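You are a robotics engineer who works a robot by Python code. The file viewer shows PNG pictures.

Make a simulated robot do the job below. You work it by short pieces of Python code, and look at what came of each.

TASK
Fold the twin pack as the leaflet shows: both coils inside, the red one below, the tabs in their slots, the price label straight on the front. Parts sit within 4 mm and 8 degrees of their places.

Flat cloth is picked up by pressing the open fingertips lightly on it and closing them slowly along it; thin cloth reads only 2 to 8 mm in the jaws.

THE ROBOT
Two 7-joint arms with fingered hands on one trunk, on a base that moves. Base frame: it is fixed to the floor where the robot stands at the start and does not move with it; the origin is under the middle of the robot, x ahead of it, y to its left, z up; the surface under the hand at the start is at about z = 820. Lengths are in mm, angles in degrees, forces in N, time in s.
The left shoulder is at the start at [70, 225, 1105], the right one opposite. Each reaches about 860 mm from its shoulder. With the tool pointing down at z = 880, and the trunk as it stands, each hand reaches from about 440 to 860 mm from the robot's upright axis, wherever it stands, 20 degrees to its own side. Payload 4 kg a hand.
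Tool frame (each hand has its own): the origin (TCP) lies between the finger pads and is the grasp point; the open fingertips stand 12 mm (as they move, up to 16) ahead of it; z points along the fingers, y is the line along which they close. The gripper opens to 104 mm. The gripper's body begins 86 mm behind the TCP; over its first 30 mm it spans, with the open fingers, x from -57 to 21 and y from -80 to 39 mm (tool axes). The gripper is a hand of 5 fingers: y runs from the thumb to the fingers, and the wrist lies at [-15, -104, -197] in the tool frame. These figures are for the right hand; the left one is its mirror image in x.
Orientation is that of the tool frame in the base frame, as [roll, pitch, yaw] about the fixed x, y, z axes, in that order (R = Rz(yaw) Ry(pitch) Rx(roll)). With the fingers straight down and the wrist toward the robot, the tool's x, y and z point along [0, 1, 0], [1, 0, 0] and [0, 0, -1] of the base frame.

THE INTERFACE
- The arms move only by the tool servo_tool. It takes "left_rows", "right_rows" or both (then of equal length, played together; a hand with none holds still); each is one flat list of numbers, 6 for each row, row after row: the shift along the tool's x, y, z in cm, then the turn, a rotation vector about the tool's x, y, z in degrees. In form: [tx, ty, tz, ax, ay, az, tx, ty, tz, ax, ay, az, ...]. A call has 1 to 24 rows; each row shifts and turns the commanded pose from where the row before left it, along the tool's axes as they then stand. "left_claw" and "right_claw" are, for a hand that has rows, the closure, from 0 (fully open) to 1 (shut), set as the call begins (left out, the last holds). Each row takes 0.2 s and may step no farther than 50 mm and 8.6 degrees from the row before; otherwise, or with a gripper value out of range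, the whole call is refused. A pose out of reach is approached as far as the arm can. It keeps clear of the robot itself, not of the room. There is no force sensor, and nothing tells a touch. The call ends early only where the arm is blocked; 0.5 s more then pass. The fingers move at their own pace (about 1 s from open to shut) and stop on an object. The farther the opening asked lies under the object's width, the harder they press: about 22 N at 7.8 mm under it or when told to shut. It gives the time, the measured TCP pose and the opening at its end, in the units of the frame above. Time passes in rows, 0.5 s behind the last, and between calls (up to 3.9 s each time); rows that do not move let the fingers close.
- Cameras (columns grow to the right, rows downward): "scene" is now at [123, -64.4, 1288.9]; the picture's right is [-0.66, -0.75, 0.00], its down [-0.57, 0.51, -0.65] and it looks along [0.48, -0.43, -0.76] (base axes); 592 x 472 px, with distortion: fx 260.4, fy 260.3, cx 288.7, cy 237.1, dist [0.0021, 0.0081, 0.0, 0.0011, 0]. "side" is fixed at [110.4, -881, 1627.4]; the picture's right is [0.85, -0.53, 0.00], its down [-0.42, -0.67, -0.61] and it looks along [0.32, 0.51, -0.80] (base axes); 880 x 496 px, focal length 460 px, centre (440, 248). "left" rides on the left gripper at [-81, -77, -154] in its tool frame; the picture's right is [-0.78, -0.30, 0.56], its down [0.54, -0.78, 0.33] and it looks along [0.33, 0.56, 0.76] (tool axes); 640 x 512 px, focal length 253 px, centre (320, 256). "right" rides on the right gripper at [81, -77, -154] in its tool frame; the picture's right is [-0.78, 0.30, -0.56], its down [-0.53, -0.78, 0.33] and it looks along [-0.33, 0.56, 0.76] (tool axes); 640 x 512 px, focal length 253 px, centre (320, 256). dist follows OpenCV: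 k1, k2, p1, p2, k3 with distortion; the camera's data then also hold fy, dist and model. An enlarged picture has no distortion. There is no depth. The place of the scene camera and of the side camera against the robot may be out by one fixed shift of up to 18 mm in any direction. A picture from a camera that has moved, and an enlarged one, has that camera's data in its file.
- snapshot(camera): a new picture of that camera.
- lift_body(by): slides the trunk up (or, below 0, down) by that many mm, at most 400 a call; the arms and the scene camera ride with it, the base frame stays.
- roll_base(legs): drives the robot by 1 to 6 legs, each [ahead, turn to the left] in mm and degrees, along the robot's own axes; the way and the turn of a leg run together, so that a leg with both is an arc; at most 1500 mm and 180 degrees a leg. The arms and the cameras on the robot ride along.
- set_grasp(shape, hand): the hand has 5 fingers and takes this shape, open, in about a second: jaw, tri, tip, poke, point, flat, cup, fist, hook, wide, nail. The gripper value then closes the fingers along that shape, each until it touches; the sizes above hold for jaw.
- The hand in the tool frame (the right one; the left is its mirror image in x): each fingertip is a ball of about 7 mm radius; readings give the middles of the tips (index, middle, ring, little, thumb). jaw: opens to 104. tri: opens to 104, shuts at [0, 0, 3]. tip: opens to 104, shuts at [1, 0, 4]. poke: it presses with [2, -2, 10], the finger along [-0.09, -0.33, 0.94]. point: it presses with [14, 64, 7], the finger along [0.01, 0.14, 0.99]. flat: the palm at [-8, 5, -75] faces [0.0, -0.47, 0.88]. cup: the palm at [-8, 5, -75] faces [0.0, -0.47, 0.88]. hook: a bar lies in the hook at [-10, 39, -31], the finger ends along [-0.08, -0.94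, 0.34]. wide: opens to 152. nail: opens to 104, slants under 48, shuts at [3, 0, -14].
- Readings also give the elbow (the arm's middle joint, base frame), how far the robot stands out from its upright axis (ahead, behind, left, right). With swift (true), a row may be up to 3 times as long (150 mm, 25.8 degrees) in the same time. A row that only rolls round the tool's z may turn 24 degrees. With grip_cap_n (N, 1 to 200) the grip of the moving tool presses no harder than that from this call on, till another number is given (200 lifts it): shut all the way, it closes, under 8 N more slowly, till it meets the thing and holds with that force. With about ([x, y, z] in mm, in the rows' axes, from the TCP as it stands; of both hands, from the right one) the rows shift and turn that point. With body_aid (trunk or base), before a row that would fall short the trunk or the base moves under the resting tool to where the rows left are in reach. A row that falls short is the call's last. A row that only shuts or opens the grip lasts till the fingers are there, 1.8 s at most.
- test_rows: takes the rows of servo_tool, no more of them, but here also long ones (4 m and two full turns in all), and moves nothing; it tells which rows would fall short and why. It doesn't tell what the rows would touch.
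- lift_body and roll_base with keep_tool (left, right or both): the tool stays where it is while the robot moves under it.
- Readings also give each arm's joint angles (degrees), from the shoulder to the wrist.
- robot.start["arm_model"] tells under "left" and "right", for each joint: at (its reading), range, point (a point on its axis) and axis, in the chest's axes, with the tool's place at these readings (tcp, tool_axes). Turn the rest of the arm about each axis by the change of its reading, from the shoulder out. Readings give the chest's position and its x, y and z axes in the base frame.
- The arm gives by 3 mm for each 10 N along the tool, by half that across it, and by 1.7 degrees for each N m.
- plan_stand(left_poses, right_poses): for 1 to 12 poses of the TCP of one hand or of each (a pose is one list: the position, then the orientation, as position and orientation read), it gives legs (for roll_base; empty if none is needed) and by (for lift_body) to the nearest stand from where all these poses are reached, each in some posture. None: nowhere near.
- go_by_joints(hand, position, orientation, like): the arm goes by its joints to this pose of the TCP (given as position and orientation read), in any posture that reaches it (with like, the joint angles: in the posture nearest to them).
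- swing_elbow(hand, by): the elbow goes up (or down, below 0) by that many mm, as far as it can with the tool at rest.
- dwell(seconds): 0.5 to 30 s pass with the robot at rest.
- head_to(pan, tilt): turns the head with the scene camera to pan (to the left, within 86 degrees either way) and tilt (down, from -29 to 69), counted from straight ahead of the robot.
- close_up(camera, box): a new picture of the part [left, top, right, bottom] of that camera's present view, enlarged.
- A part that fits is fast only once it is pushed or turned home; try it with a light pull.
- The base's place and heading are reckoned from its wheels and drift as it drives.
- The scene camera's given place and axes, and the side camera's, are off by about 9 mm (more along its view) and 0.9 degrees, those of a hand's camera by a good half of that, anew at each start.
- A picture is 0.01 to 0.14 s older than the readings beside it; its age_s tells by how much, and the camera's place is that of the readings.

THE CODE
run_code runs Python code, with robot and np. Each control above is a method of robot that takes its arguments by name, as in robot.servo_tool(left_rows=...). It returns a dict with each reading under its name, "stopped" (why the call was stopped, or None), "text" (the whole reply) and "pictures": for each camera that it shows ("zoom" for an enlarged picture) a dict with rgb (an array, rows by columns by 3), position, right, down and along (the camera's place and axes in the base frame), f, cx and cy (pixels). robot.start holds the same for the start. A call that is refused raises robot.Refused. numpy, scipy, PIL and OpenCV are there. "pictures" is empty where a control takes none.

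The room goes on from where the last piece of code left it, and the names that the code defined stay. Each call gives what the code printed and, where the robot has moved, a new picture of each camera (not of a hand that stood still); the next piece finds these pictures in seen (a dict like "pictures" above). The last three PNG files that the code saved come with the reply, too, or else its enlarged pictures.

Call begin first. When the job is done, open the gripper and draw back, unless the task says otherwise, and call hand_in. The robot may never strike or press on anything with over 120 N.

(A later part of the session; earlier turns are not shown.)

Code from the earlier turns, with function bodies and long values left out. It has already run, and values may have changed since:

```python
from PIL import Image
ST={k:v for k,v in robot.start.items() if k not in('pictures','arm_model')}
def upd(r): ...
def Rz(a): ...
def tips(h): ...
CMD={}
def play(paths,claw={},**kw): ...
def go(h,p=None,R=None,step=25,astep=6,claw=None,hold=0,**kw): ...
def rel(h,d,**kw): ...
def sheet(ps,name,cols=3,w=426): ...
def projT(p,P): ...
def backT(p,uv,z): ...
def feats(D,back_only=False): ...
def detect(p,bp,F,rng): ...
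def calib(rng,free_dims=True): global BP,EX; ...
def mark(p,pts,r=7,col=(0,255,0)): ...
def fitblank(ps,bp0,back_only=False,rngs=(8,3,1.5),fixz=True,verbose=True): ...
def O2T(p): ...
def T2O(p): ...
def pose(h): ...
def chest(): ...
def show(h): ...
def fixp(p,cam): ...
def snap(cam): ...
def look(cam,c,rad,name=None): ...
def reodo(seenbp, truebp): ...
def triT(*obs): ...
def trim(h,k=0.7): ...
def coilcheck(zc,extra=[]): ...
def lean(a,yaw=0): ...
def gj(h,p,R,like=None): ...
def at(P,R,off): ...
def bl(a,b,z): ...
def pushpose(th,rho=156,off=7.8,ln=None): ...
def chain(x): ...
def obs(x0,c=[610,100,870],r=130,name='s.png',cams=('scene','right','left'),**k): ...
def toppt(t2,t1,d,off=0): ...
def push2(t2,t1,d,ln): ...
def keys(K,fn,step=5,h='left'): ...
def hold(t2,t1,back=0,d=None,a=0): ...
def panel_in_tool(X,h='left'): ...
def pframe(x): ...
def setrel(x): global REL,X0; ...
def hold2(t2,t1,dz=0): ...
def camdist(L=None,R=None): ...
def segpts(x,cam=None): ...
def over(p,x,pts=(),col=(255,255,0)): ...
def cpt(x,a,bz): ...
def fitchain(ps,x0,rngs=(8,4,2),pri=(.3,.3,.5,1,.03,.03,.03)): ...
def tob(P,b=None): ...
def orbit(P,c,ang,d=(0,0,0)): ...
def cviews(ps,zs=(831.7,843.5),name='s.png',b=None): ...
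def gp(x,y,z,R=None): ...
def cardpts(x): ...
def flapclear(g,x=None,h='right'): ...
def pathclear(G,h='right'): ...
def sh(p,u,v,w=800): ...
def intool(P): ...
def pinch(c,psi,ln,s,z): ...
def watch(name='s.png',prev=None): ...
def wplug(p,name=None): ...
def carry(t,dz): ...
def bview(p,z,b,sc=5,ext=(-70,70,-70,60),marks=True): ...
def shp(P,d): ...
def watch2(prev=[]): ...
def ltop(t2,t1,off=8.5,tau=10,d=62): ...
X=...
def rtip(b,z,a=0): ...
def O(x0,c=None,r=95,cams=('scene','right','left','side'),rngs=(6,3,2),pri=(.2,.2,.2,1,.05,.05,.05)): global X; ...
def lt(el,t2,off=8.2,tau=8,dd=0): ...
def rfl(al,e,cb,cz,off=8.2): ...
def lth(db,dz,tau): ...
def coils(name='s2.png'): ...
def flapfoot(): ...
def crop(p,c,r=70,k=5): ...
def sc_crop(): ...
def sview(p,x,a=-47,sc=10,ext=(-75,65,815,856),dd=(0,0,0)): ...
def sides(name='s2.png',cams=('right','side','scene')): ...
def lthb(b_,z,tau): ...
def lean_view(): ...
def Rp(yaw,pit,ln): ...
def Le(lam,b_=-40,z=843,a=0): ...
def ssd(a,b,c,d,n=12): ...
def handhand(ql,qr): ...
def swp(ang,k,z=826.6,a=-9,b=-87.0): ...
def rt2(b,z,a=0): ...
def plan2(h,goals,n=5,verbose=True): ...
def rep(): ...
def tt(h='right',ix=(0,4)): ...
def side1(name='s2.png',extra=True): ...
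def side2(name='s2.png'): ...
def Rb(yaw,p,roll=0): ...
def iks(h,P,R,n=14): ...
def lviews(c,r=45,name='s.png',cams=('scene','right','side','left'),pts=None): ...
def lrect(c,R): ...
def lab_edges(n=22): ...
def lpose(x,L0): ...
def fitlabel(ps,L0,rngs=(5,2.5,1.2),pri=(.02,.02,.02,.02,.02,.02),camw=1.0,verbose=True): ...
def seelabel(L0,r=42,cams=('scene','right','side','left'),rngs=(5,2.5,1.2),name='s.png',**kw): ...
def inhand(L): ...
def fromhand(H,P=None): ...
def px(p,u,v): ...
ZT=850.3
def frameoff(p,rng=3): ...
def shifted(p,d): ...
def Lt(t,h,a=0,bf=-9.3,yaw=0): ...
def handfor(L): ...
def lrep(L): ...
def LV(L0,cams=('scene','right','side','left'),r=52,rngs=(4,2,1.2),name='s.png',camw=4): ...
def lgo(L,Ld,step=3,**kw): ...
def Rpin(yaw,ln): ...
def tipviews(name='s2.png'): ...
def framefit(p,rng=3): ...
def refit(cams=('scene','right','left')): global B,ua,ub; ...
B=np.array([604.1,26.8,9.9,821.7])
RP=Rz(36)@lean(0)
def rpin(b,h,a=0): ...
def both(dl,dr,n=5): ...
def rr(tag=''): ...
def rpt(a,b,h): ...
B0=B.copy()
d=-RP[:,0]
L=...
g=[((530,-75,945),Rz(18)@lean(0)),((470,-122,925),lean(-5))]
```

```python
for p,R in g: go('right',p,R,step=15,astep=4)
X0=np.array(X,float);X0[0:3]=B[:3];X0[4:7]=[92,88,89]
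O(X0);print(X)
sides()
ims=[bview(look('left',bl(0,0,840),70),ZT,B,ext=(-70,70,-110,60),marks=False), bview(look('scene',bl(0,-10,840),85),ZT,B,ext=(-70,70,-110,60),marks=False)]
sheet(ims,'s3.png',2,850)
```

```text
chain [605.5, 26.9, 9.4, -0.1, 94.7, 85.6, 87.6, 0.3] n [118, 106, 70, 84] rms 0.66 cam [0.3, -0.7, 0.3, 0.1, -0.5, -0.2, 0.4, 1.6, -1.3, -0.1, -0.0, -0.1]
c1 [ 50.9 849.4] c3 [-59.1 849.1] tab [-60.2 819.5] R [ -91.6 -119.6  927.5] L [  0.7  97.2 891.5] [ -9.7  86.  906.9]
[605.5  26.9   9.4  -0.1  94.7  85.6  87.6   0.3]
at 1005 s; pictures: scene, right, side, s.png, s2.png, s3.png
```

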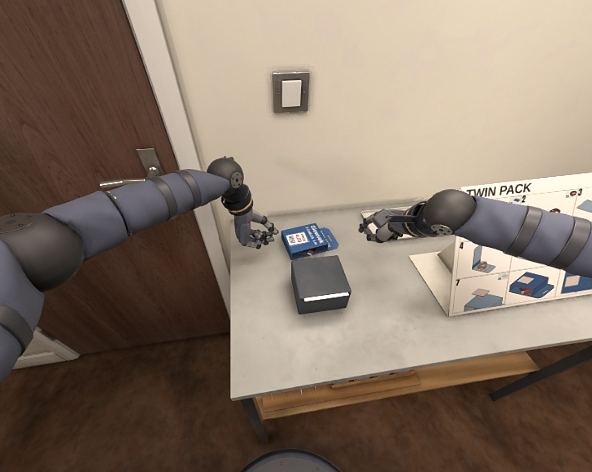

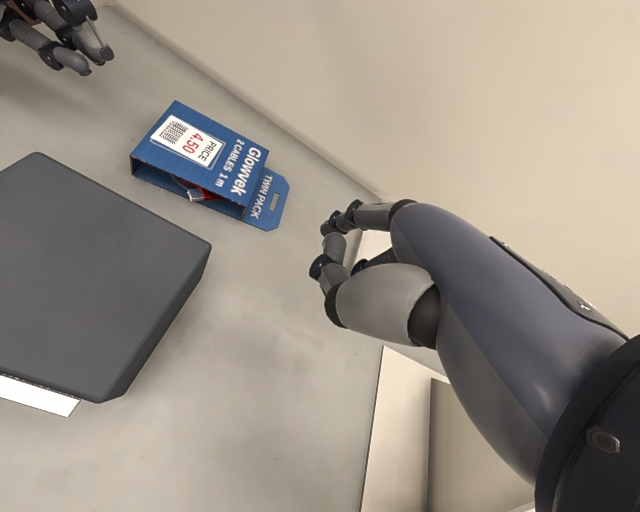

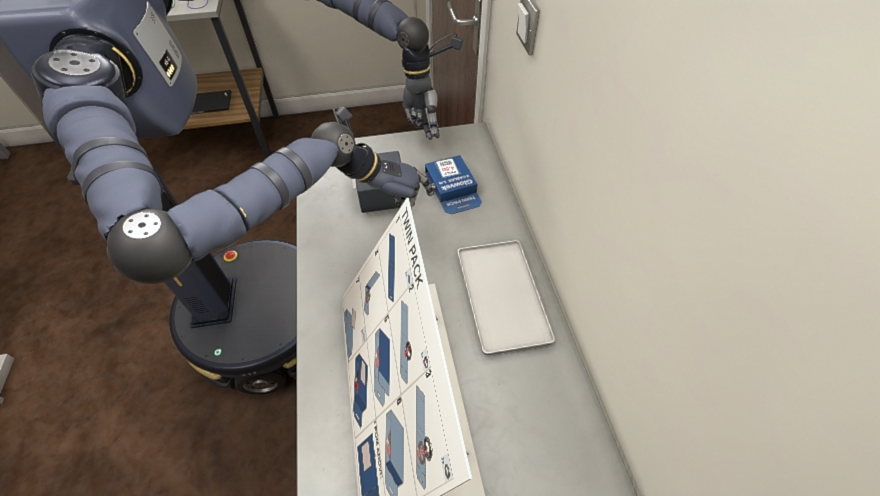

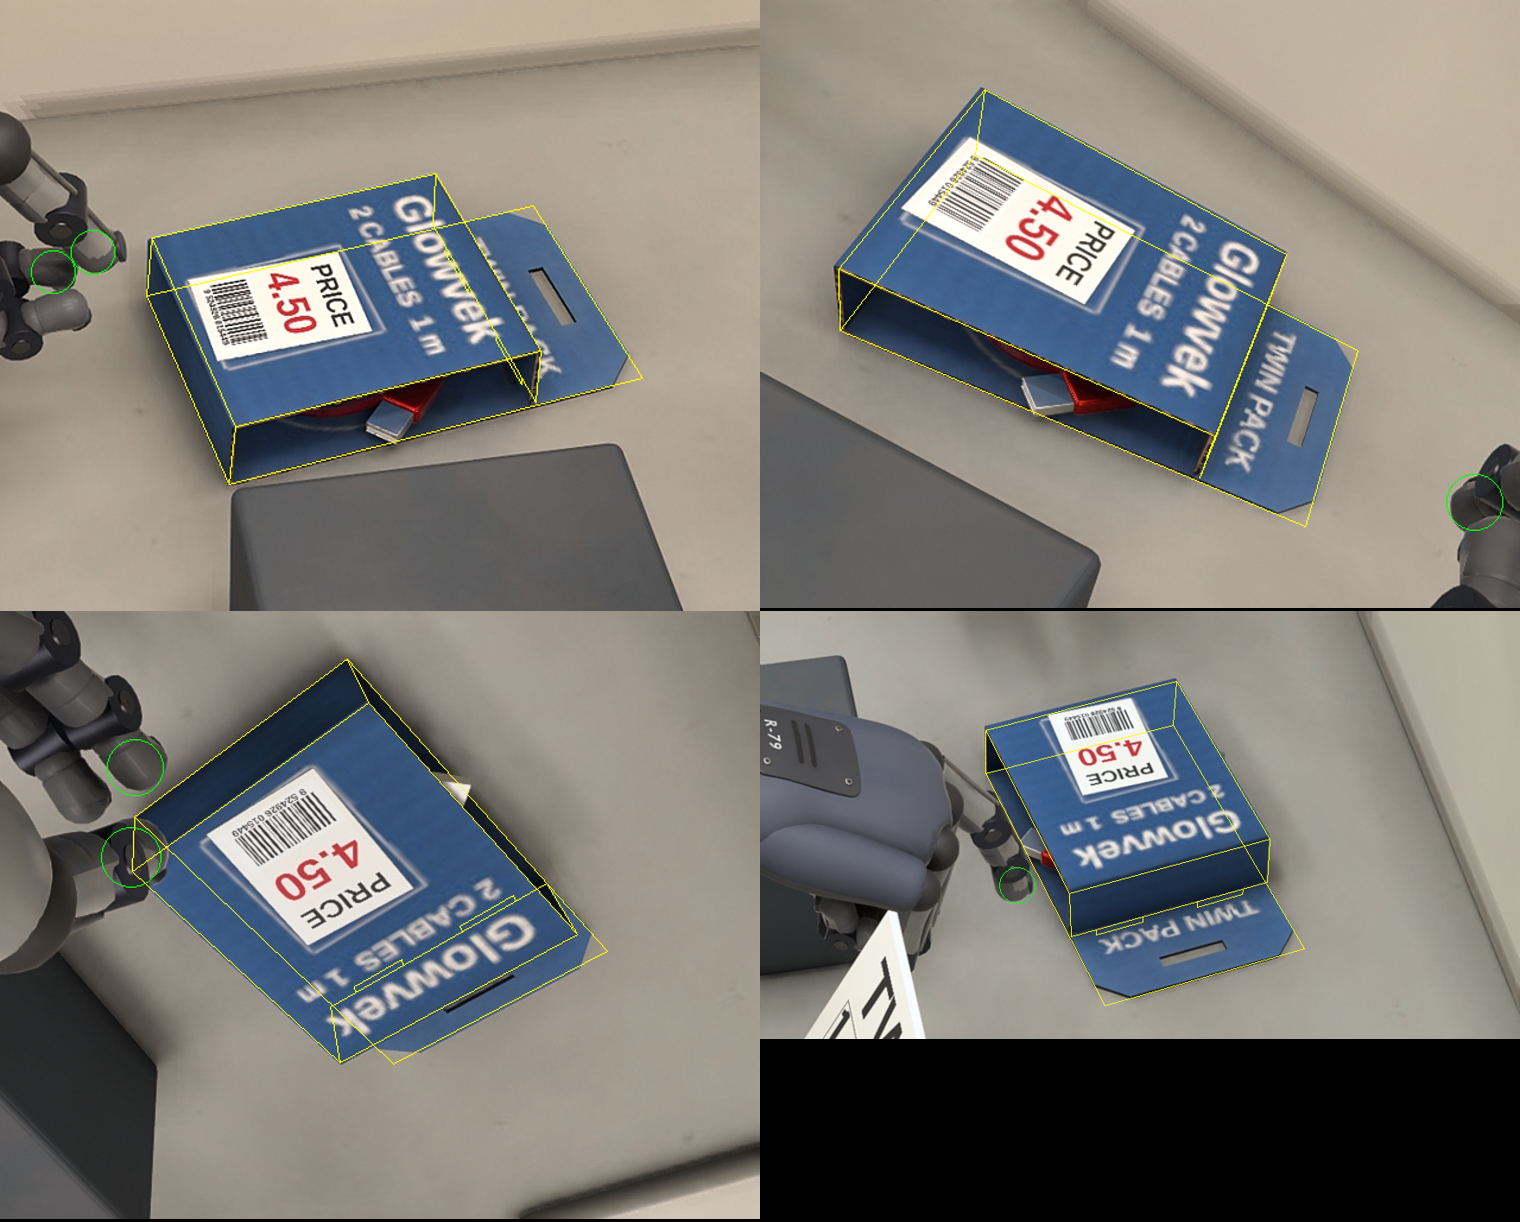

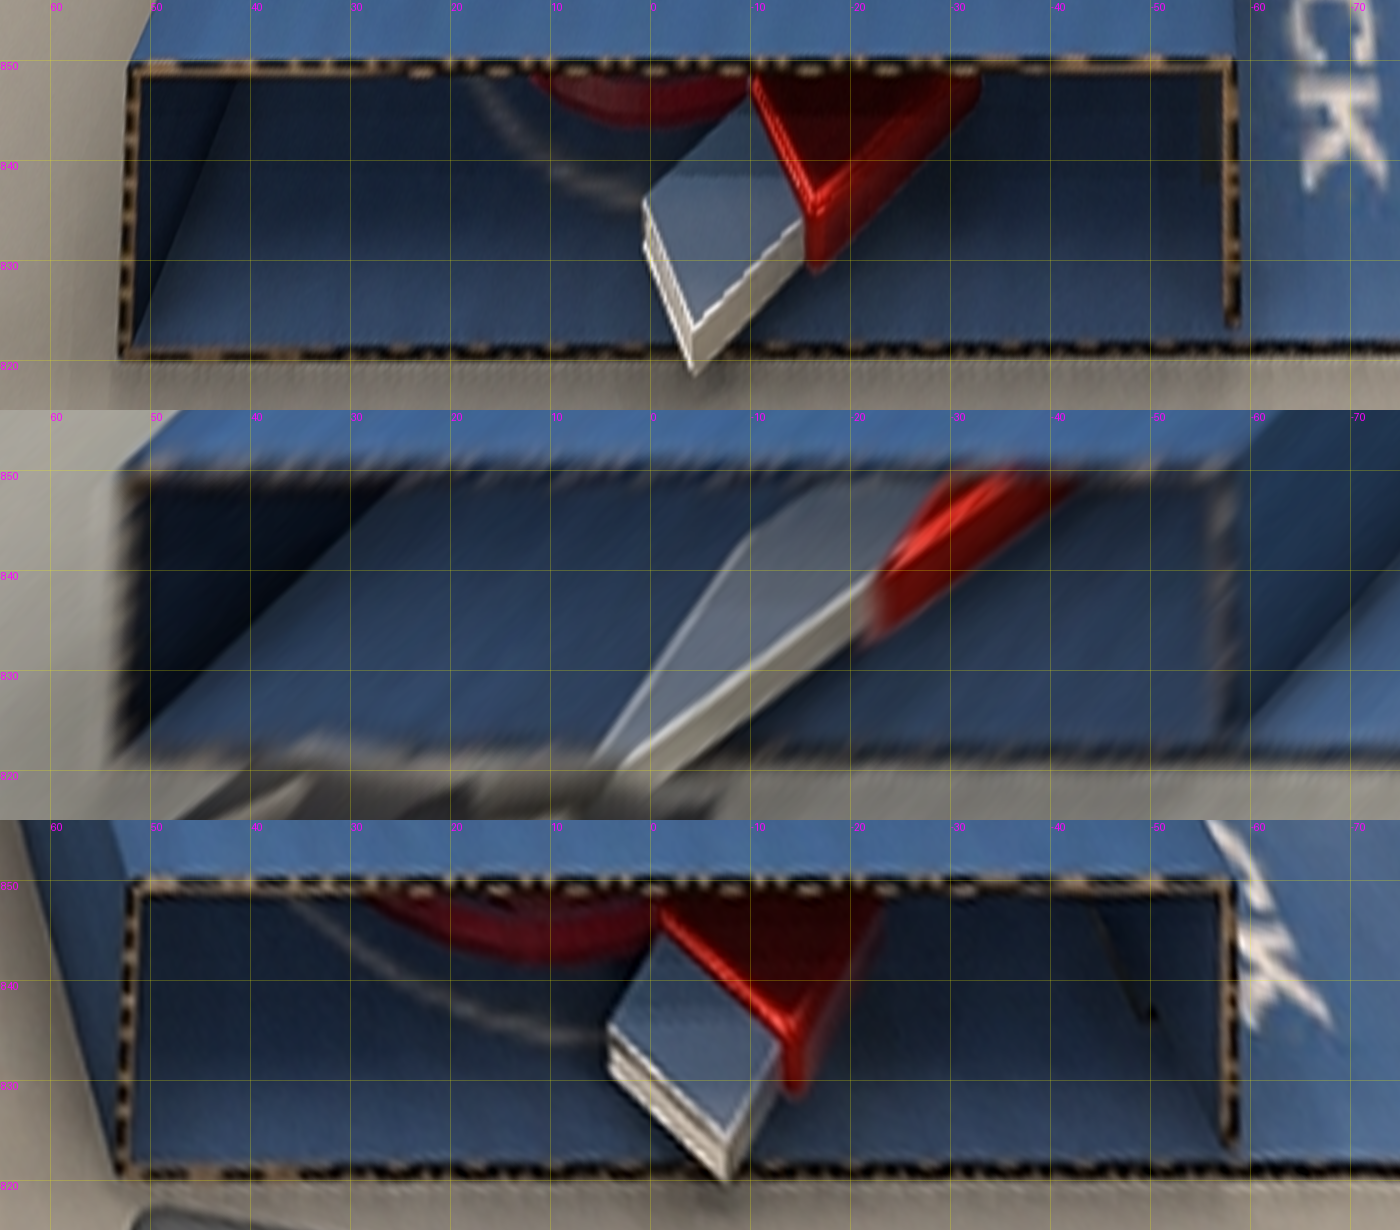

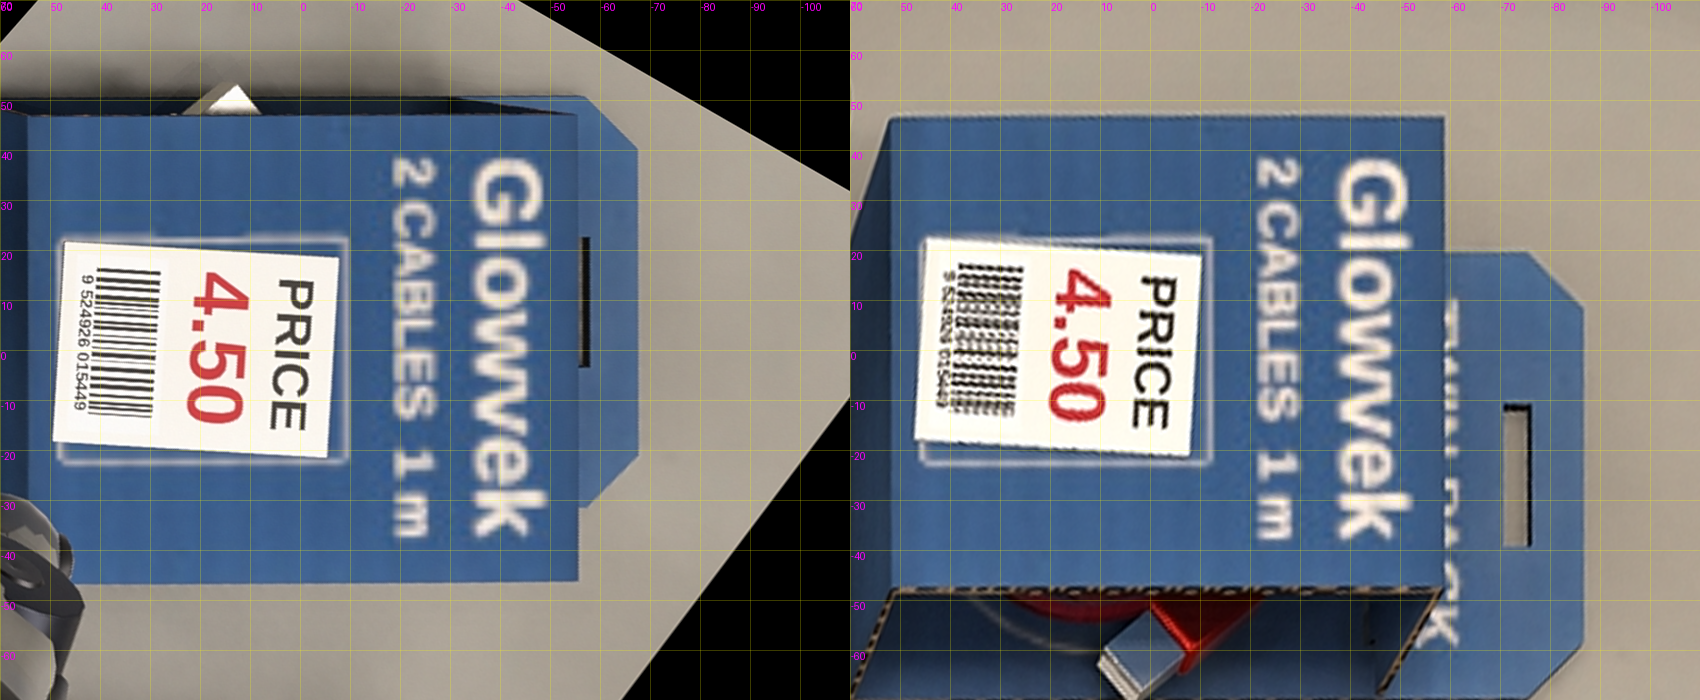

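```python
a=look('side',bl(0,-58,826),45)
b=look('scene',(450,-400,900),190)
c=look('side',(400,-420,950),230)
d_=look('right',bl(-20,-55,828),45)
sheet([Image.fromarray(p['rgb'].astype(np.uint8)) for p in (a,d_,b,c)],'s.png',2,850)
```

```text
at 1005 s; pictures: s.png
```

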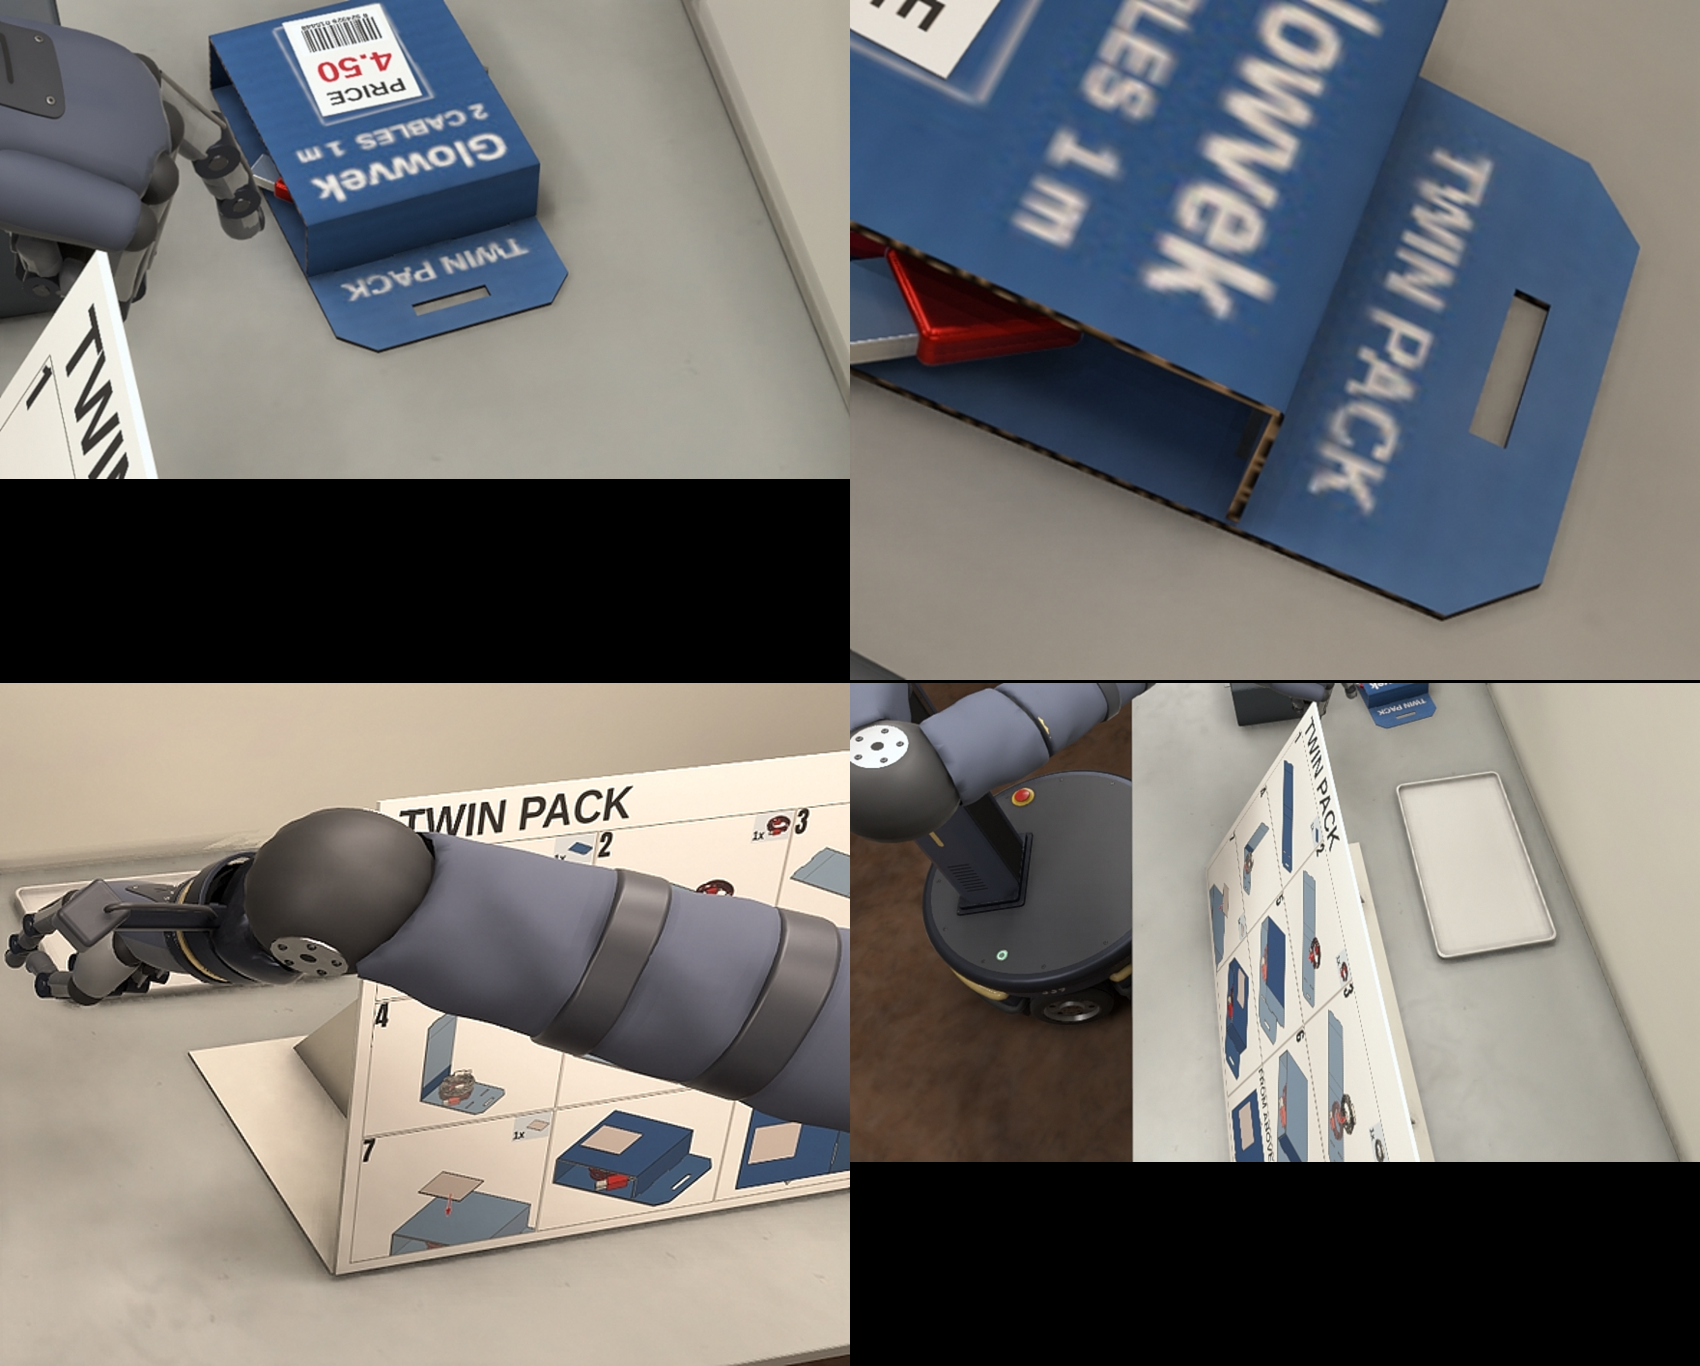

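```python
show('left');show('right')
pl,Rl=CMD['left']
gl=[(pl+[-15,5,45],Rl),((540,125,980),Rl)]
print(plan2('left',gl))
gr=[((455,-122,960),lean(-5))]
print(plan2('right',gr))
```

```text
left p [582.1 119.  901.6] y [-0.023, 0.62, -0.784] z [0.08, -0.781, -0.619] w 4.8 elb [ 333.3  420.6 1157.3] q [ 82.7   9.2 -95.9  55.2 -83.7  67.5 -40.6]
right p [ 472.7 -120.3  926.2] y [1.0, -0.0, 0.005] z [0.005, 0.092, -0.996] w 95.8 elb [ 136.  -355.7 1158.5] q [ 71.2  67.  -82.3 112.7  52.7 -55.8  56.2]
[ 87.  13. -95.  63. -83.  71. -36.] e 0.0 elb [ 334.  441. 1183.] {'leaflet': (419, 'wrist'), 'disp': (107, 'palm'), 'table': (101, 'palm'), 'wall': (86, 'cam'), 'stand': (445, 'palm'), 'hh': (211, 'wrist', 'cam')}
[ 91.  17. -94.  74. -83.  72. -29.] e 0.0 elb [ 330.  464. 1204.] {'leaflet': (416, 'wrist'), 'disp': (128, 'palm'), 'table': (144, 'palm'), 'wall': (104, 'cam'), 'stand': (461, 'palm'), 'hh': (197, 'wrist', 'cam')}
{'leaflet': (416, 'wrist'), 'disp': (107, 'palm'), 'table': (101, 'palm'), 'wall': (86, 'cam'), 'stand': (445, 'palm'), 'hh': (197, 'wrist', 'cam')}
[ 74.  70. -81. 117.  57. -60.  55.] e 0.0 elb [ 121. -363. 1170.] {'leaflet': (78, 'palm'), 'disp': (124, 'palm'), 'table': (160, 'palm'), 'wall': (258, 'palm'), 'stand': (192, 'palm'), 'hh': (223, 'wrist', 'cam')}
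{'leaflet': (78, 'palm'), 'disp': (124, 'palm'), 'table': (160, 'palm'), 'wall': (258, 'palm'), 'stand': (192, 'palm'), 'hh': (223, 'wrist', 'cam')}
at 1005 s; pictures: none, as the robot has not moved
```

```python
for p,R in gl: go('left',p,R,step=15)
go('right',*gr[0],step=15)
upd(robot.set_grasp(shape='jaw',hand='right'));upd(robot.set_grasp(shape='jaw',hand='left'))
play({'left':[CMD['left']]*5,'right':[CMD['right']]*5},{'left':0,'right':0})
upd(robot.dwell(seconds=5))
show('left');show('right')
for h in ('left','right'): print(h,tips(h).round(0).tolist())
refit(('scene','right','side'))
L=LV(Lt(0,0.8,-1.5,-7.5,-3.4),cams=('scene','right','side','left'),rngs=(4,2,1.2),name='s3.png')
O(X);sides()
```

```text
left p [537.6 126.1 983.1] y [-0.023, 0.618, -0.785] z [0.08, -0.782, -0.618] w 96.9 elb [ 332.6  468.2 1204.9] q [ 90.7  17.4 -94.1  74.5 -82.9  72.5 -28.8]
right p [ 455.4 -120.4  961.3] y [1.0, -0.0, 0.003] z [0.003, 0.092, -0.996] w 98.9 elb [ 122.4 -359.1 1172.8] q [ 75.8  69.8 -82.2 117.1  56.5 -59.3  55.8]
left [[543.0, 158.0, 937.0], [525.0, 159.0, 934.0], [509.0, 161.0, 935.0], [492.0, 173.0, 949.0], [539.0, 89.0, 1029.0]]
right [[514.0, -114.0, 959.0], [515.0, -131.0, 957.0], [515.0, -147.0, 959.0], [512.0, -165.0, 976.0], [395.0, -120.0, 960.0]]
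[([0.1, -1.3, 0.0], 38), ([0.3, 1.3, 0.1], 45), ([-0.8, 0.9, -0.0], 43)]
B [606.2  27.    9.4 821.7]
frame offsets [(np.float64(-0.0), np.float64(-1.7), (18, 14)), (np.float64(0.4), np.float64(1.0), (23, 15)), (np.float64(-0.6), np.float64(0.6), (21, 16)), (np.float64(0.3), np.float64(-1.0), (25, 15))]
label [603.2  46.8 850.9] rpy [  0.2   0.  -84.2] n [88, 88, 88, 88] med 0.03 cam [0.0, 0.1, -0.0, -0.2, -0.1, 0.2, 0.1, 0.0, -0.1, 0.1, -0.0, -0.1]
corners(a,b,h) [[18.5, -8.7, 0.6], [-21.4, -6.2, 0.5], [-18.0, 48.7, 0.5], [22.0, 46.2, 0.6]] tilt 0.0 yaw -3.6
chain [605.7, 27.0, 9.3, -0.1, 94.1, 86.3, 87.0, 0.4] n [121, 109, 110, 85] rms 0.67 cam [0.3, -0.8, 0.1, 0.4, 1.5, -0.1, 1.2, 0.3, -0.5, -0.3, -0.2, -0.2]
c1 [ 51.2 849.5] c3 [-58.8 849. ] tab [-60.2 819.4] R [-112.9 -124.9  958.6] L [-40.3 139.2 936.6] [ -56.    71.6 1028.7]
at 1023 s; pictures: scene, right, left, side, s3.png, s.png, s2.png
```

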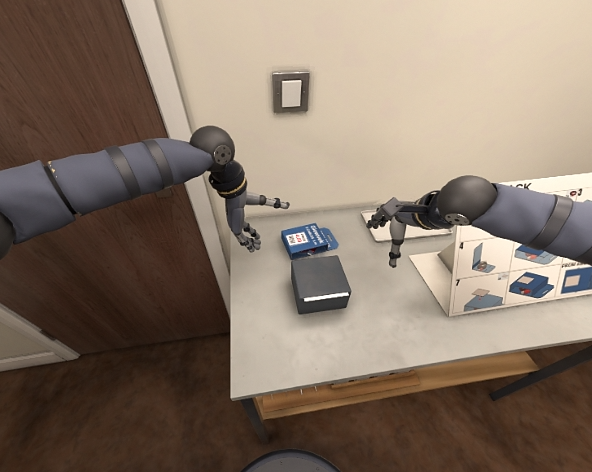

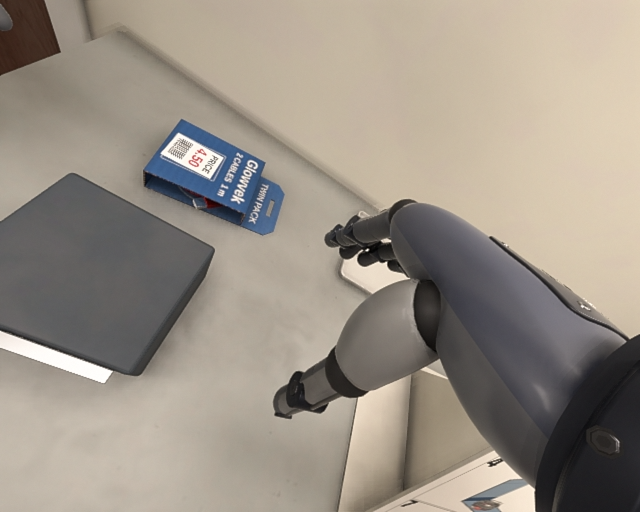

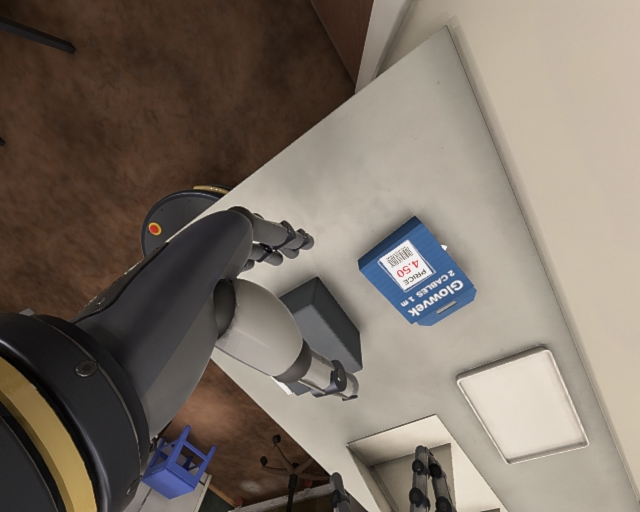

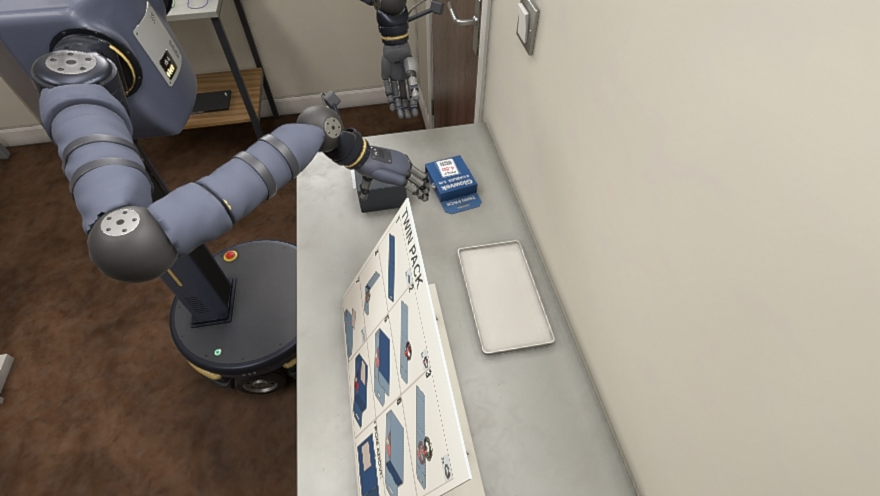

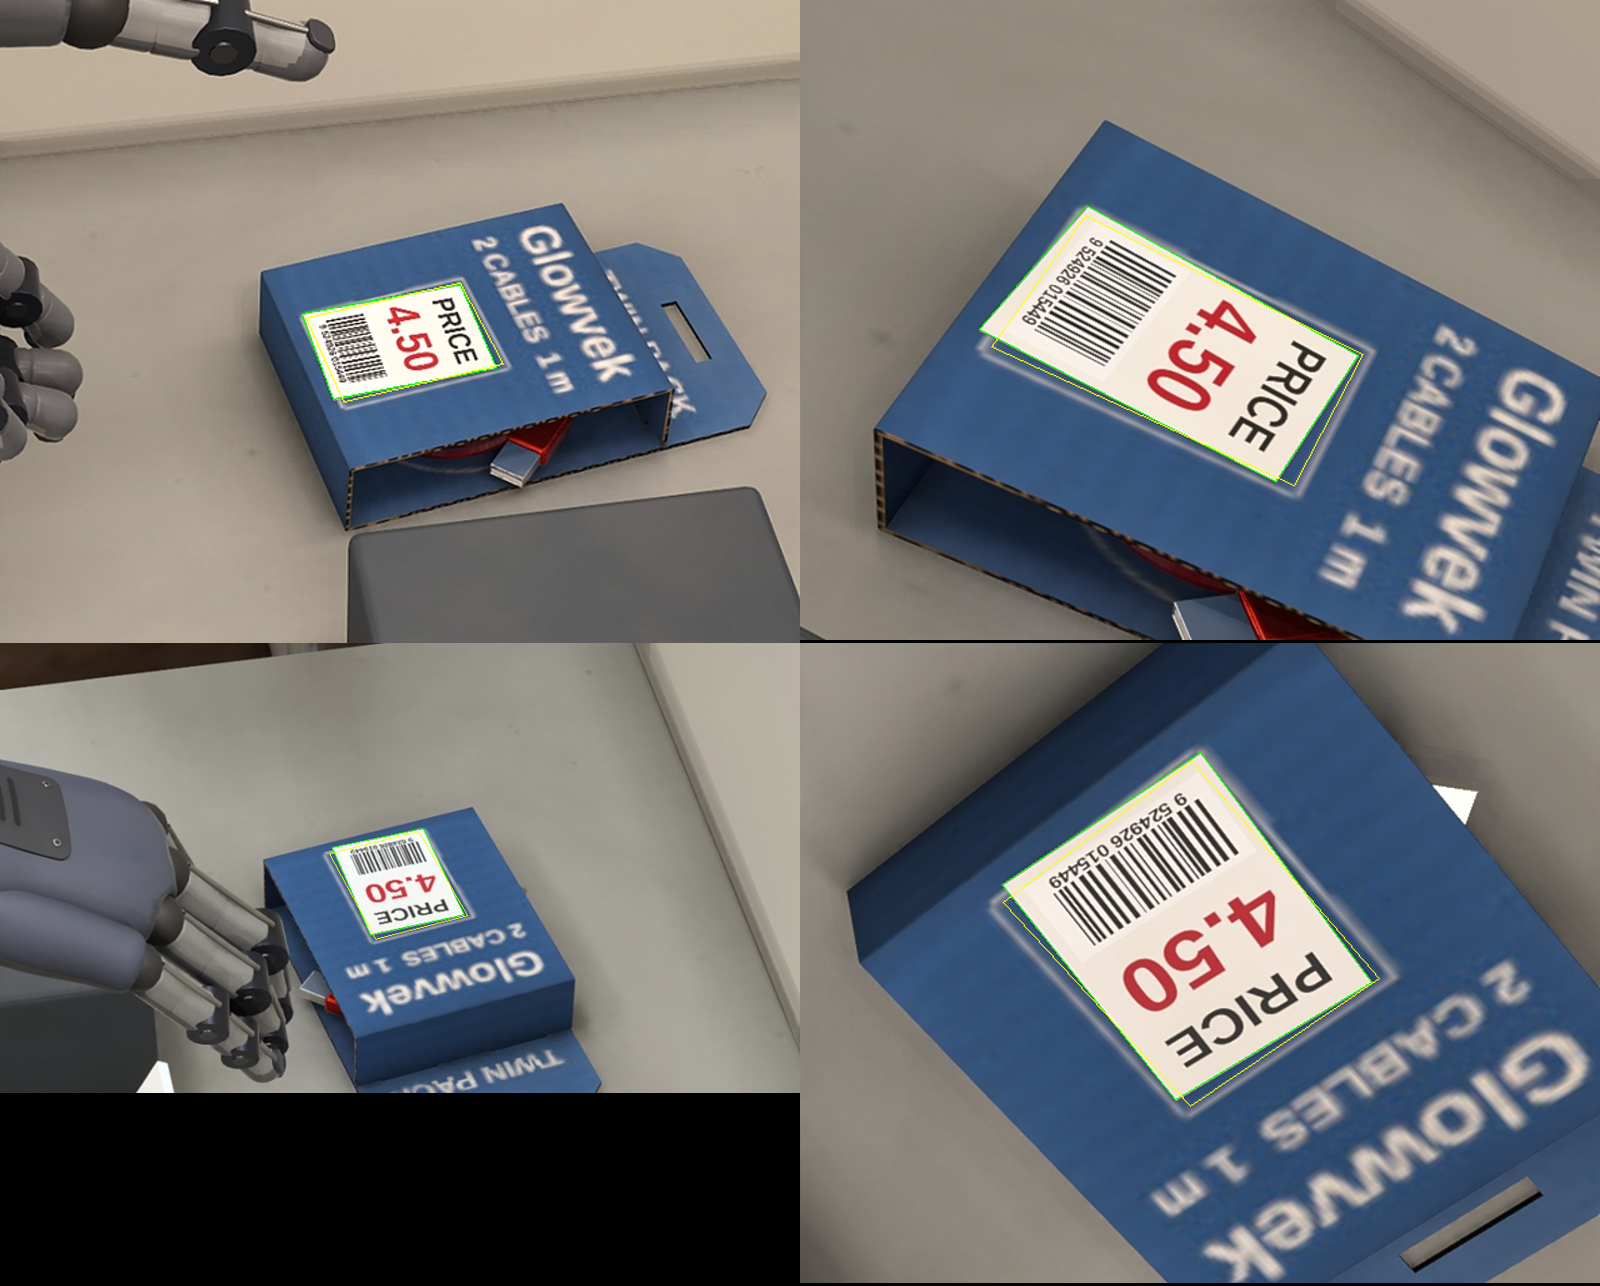

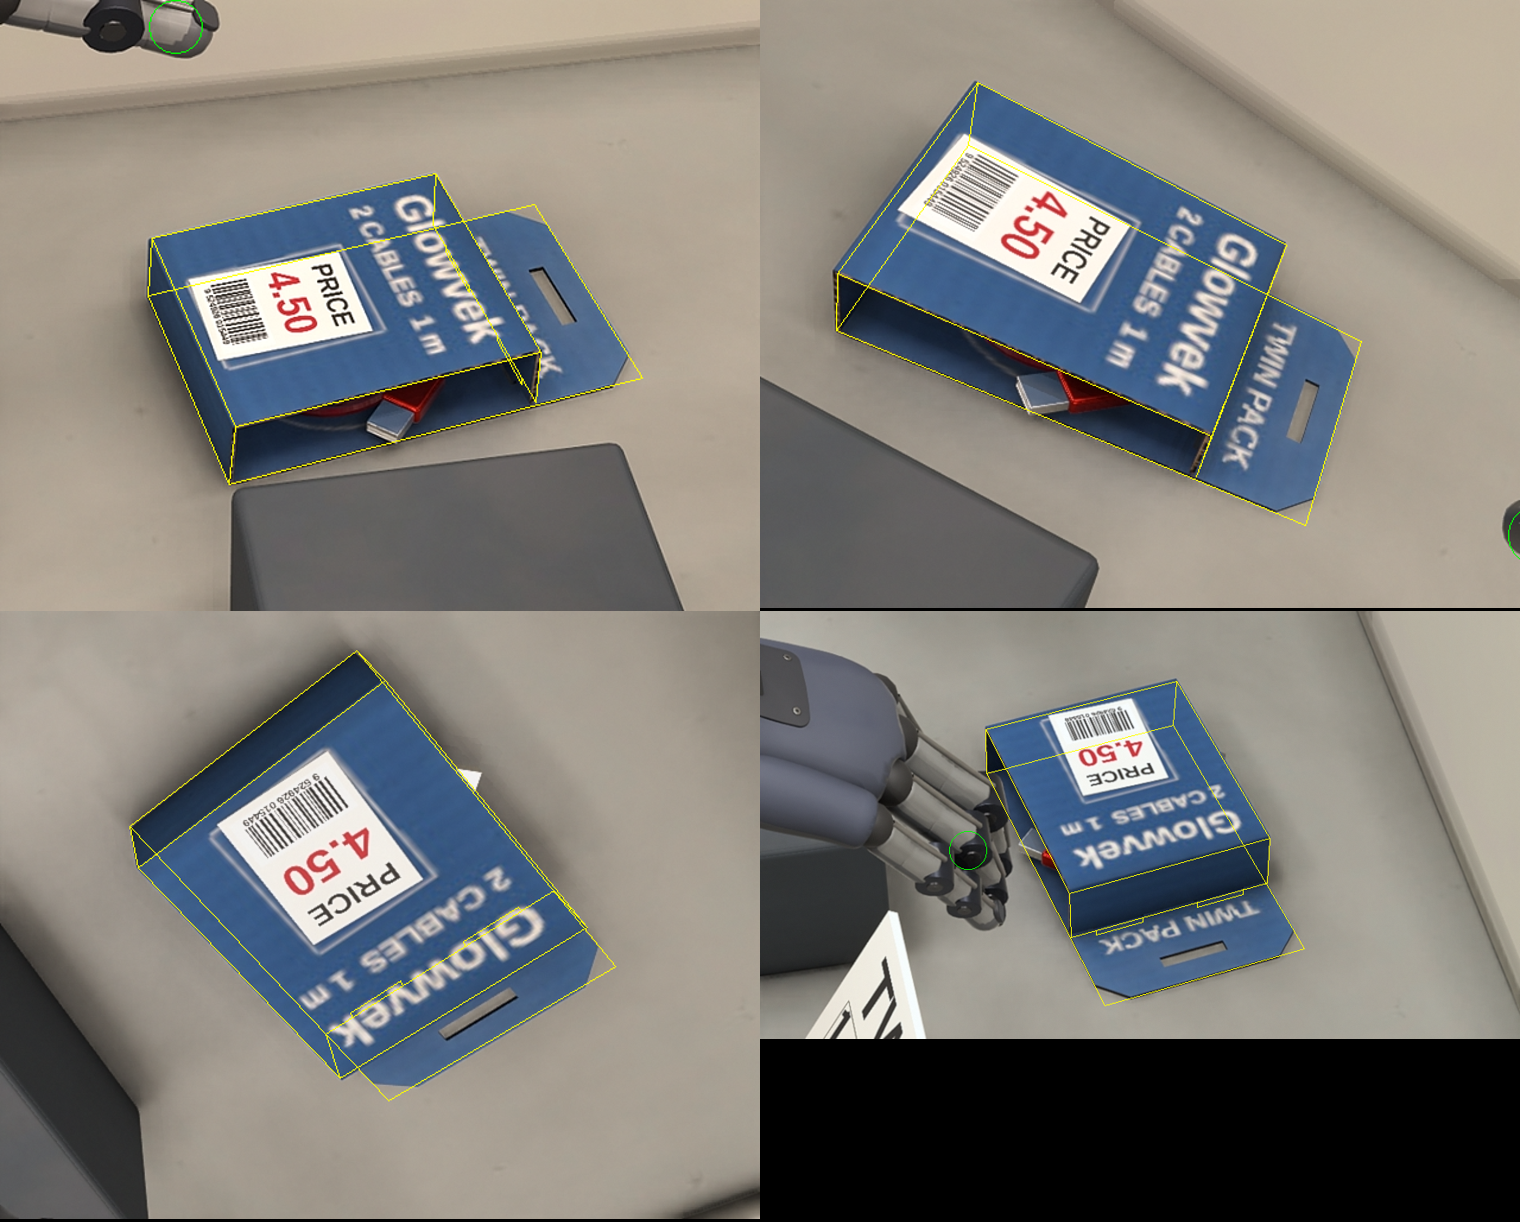

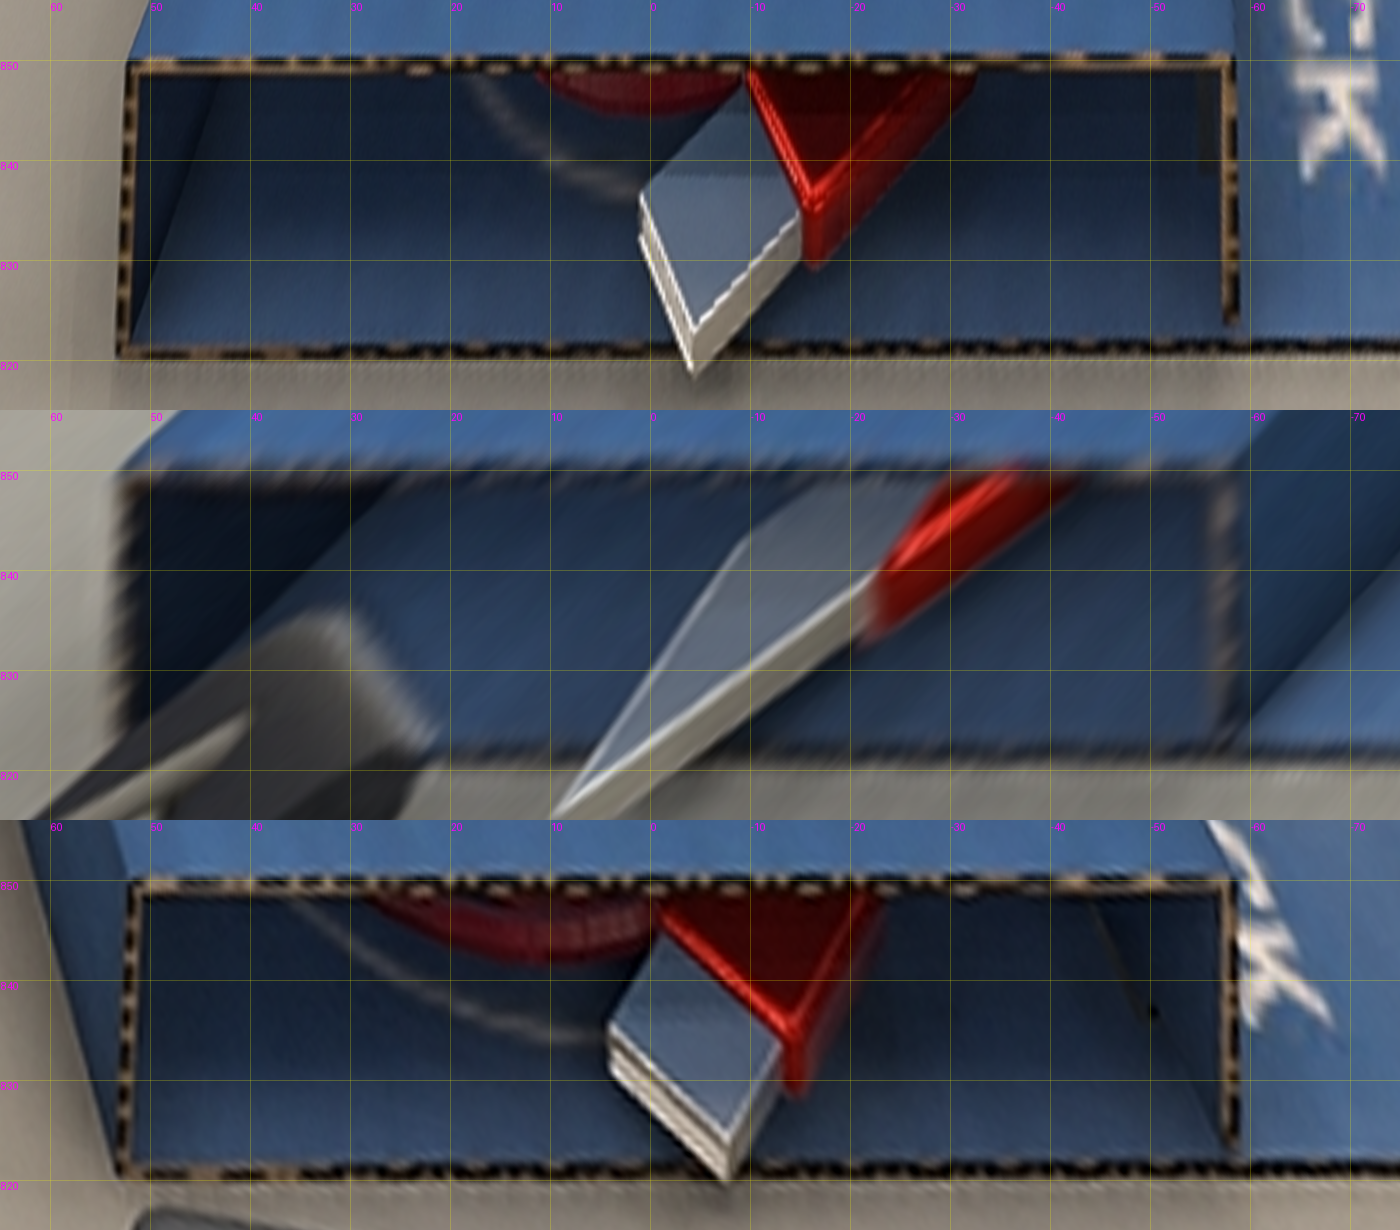

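Request:
hand_in()

```text
Handed in.
```

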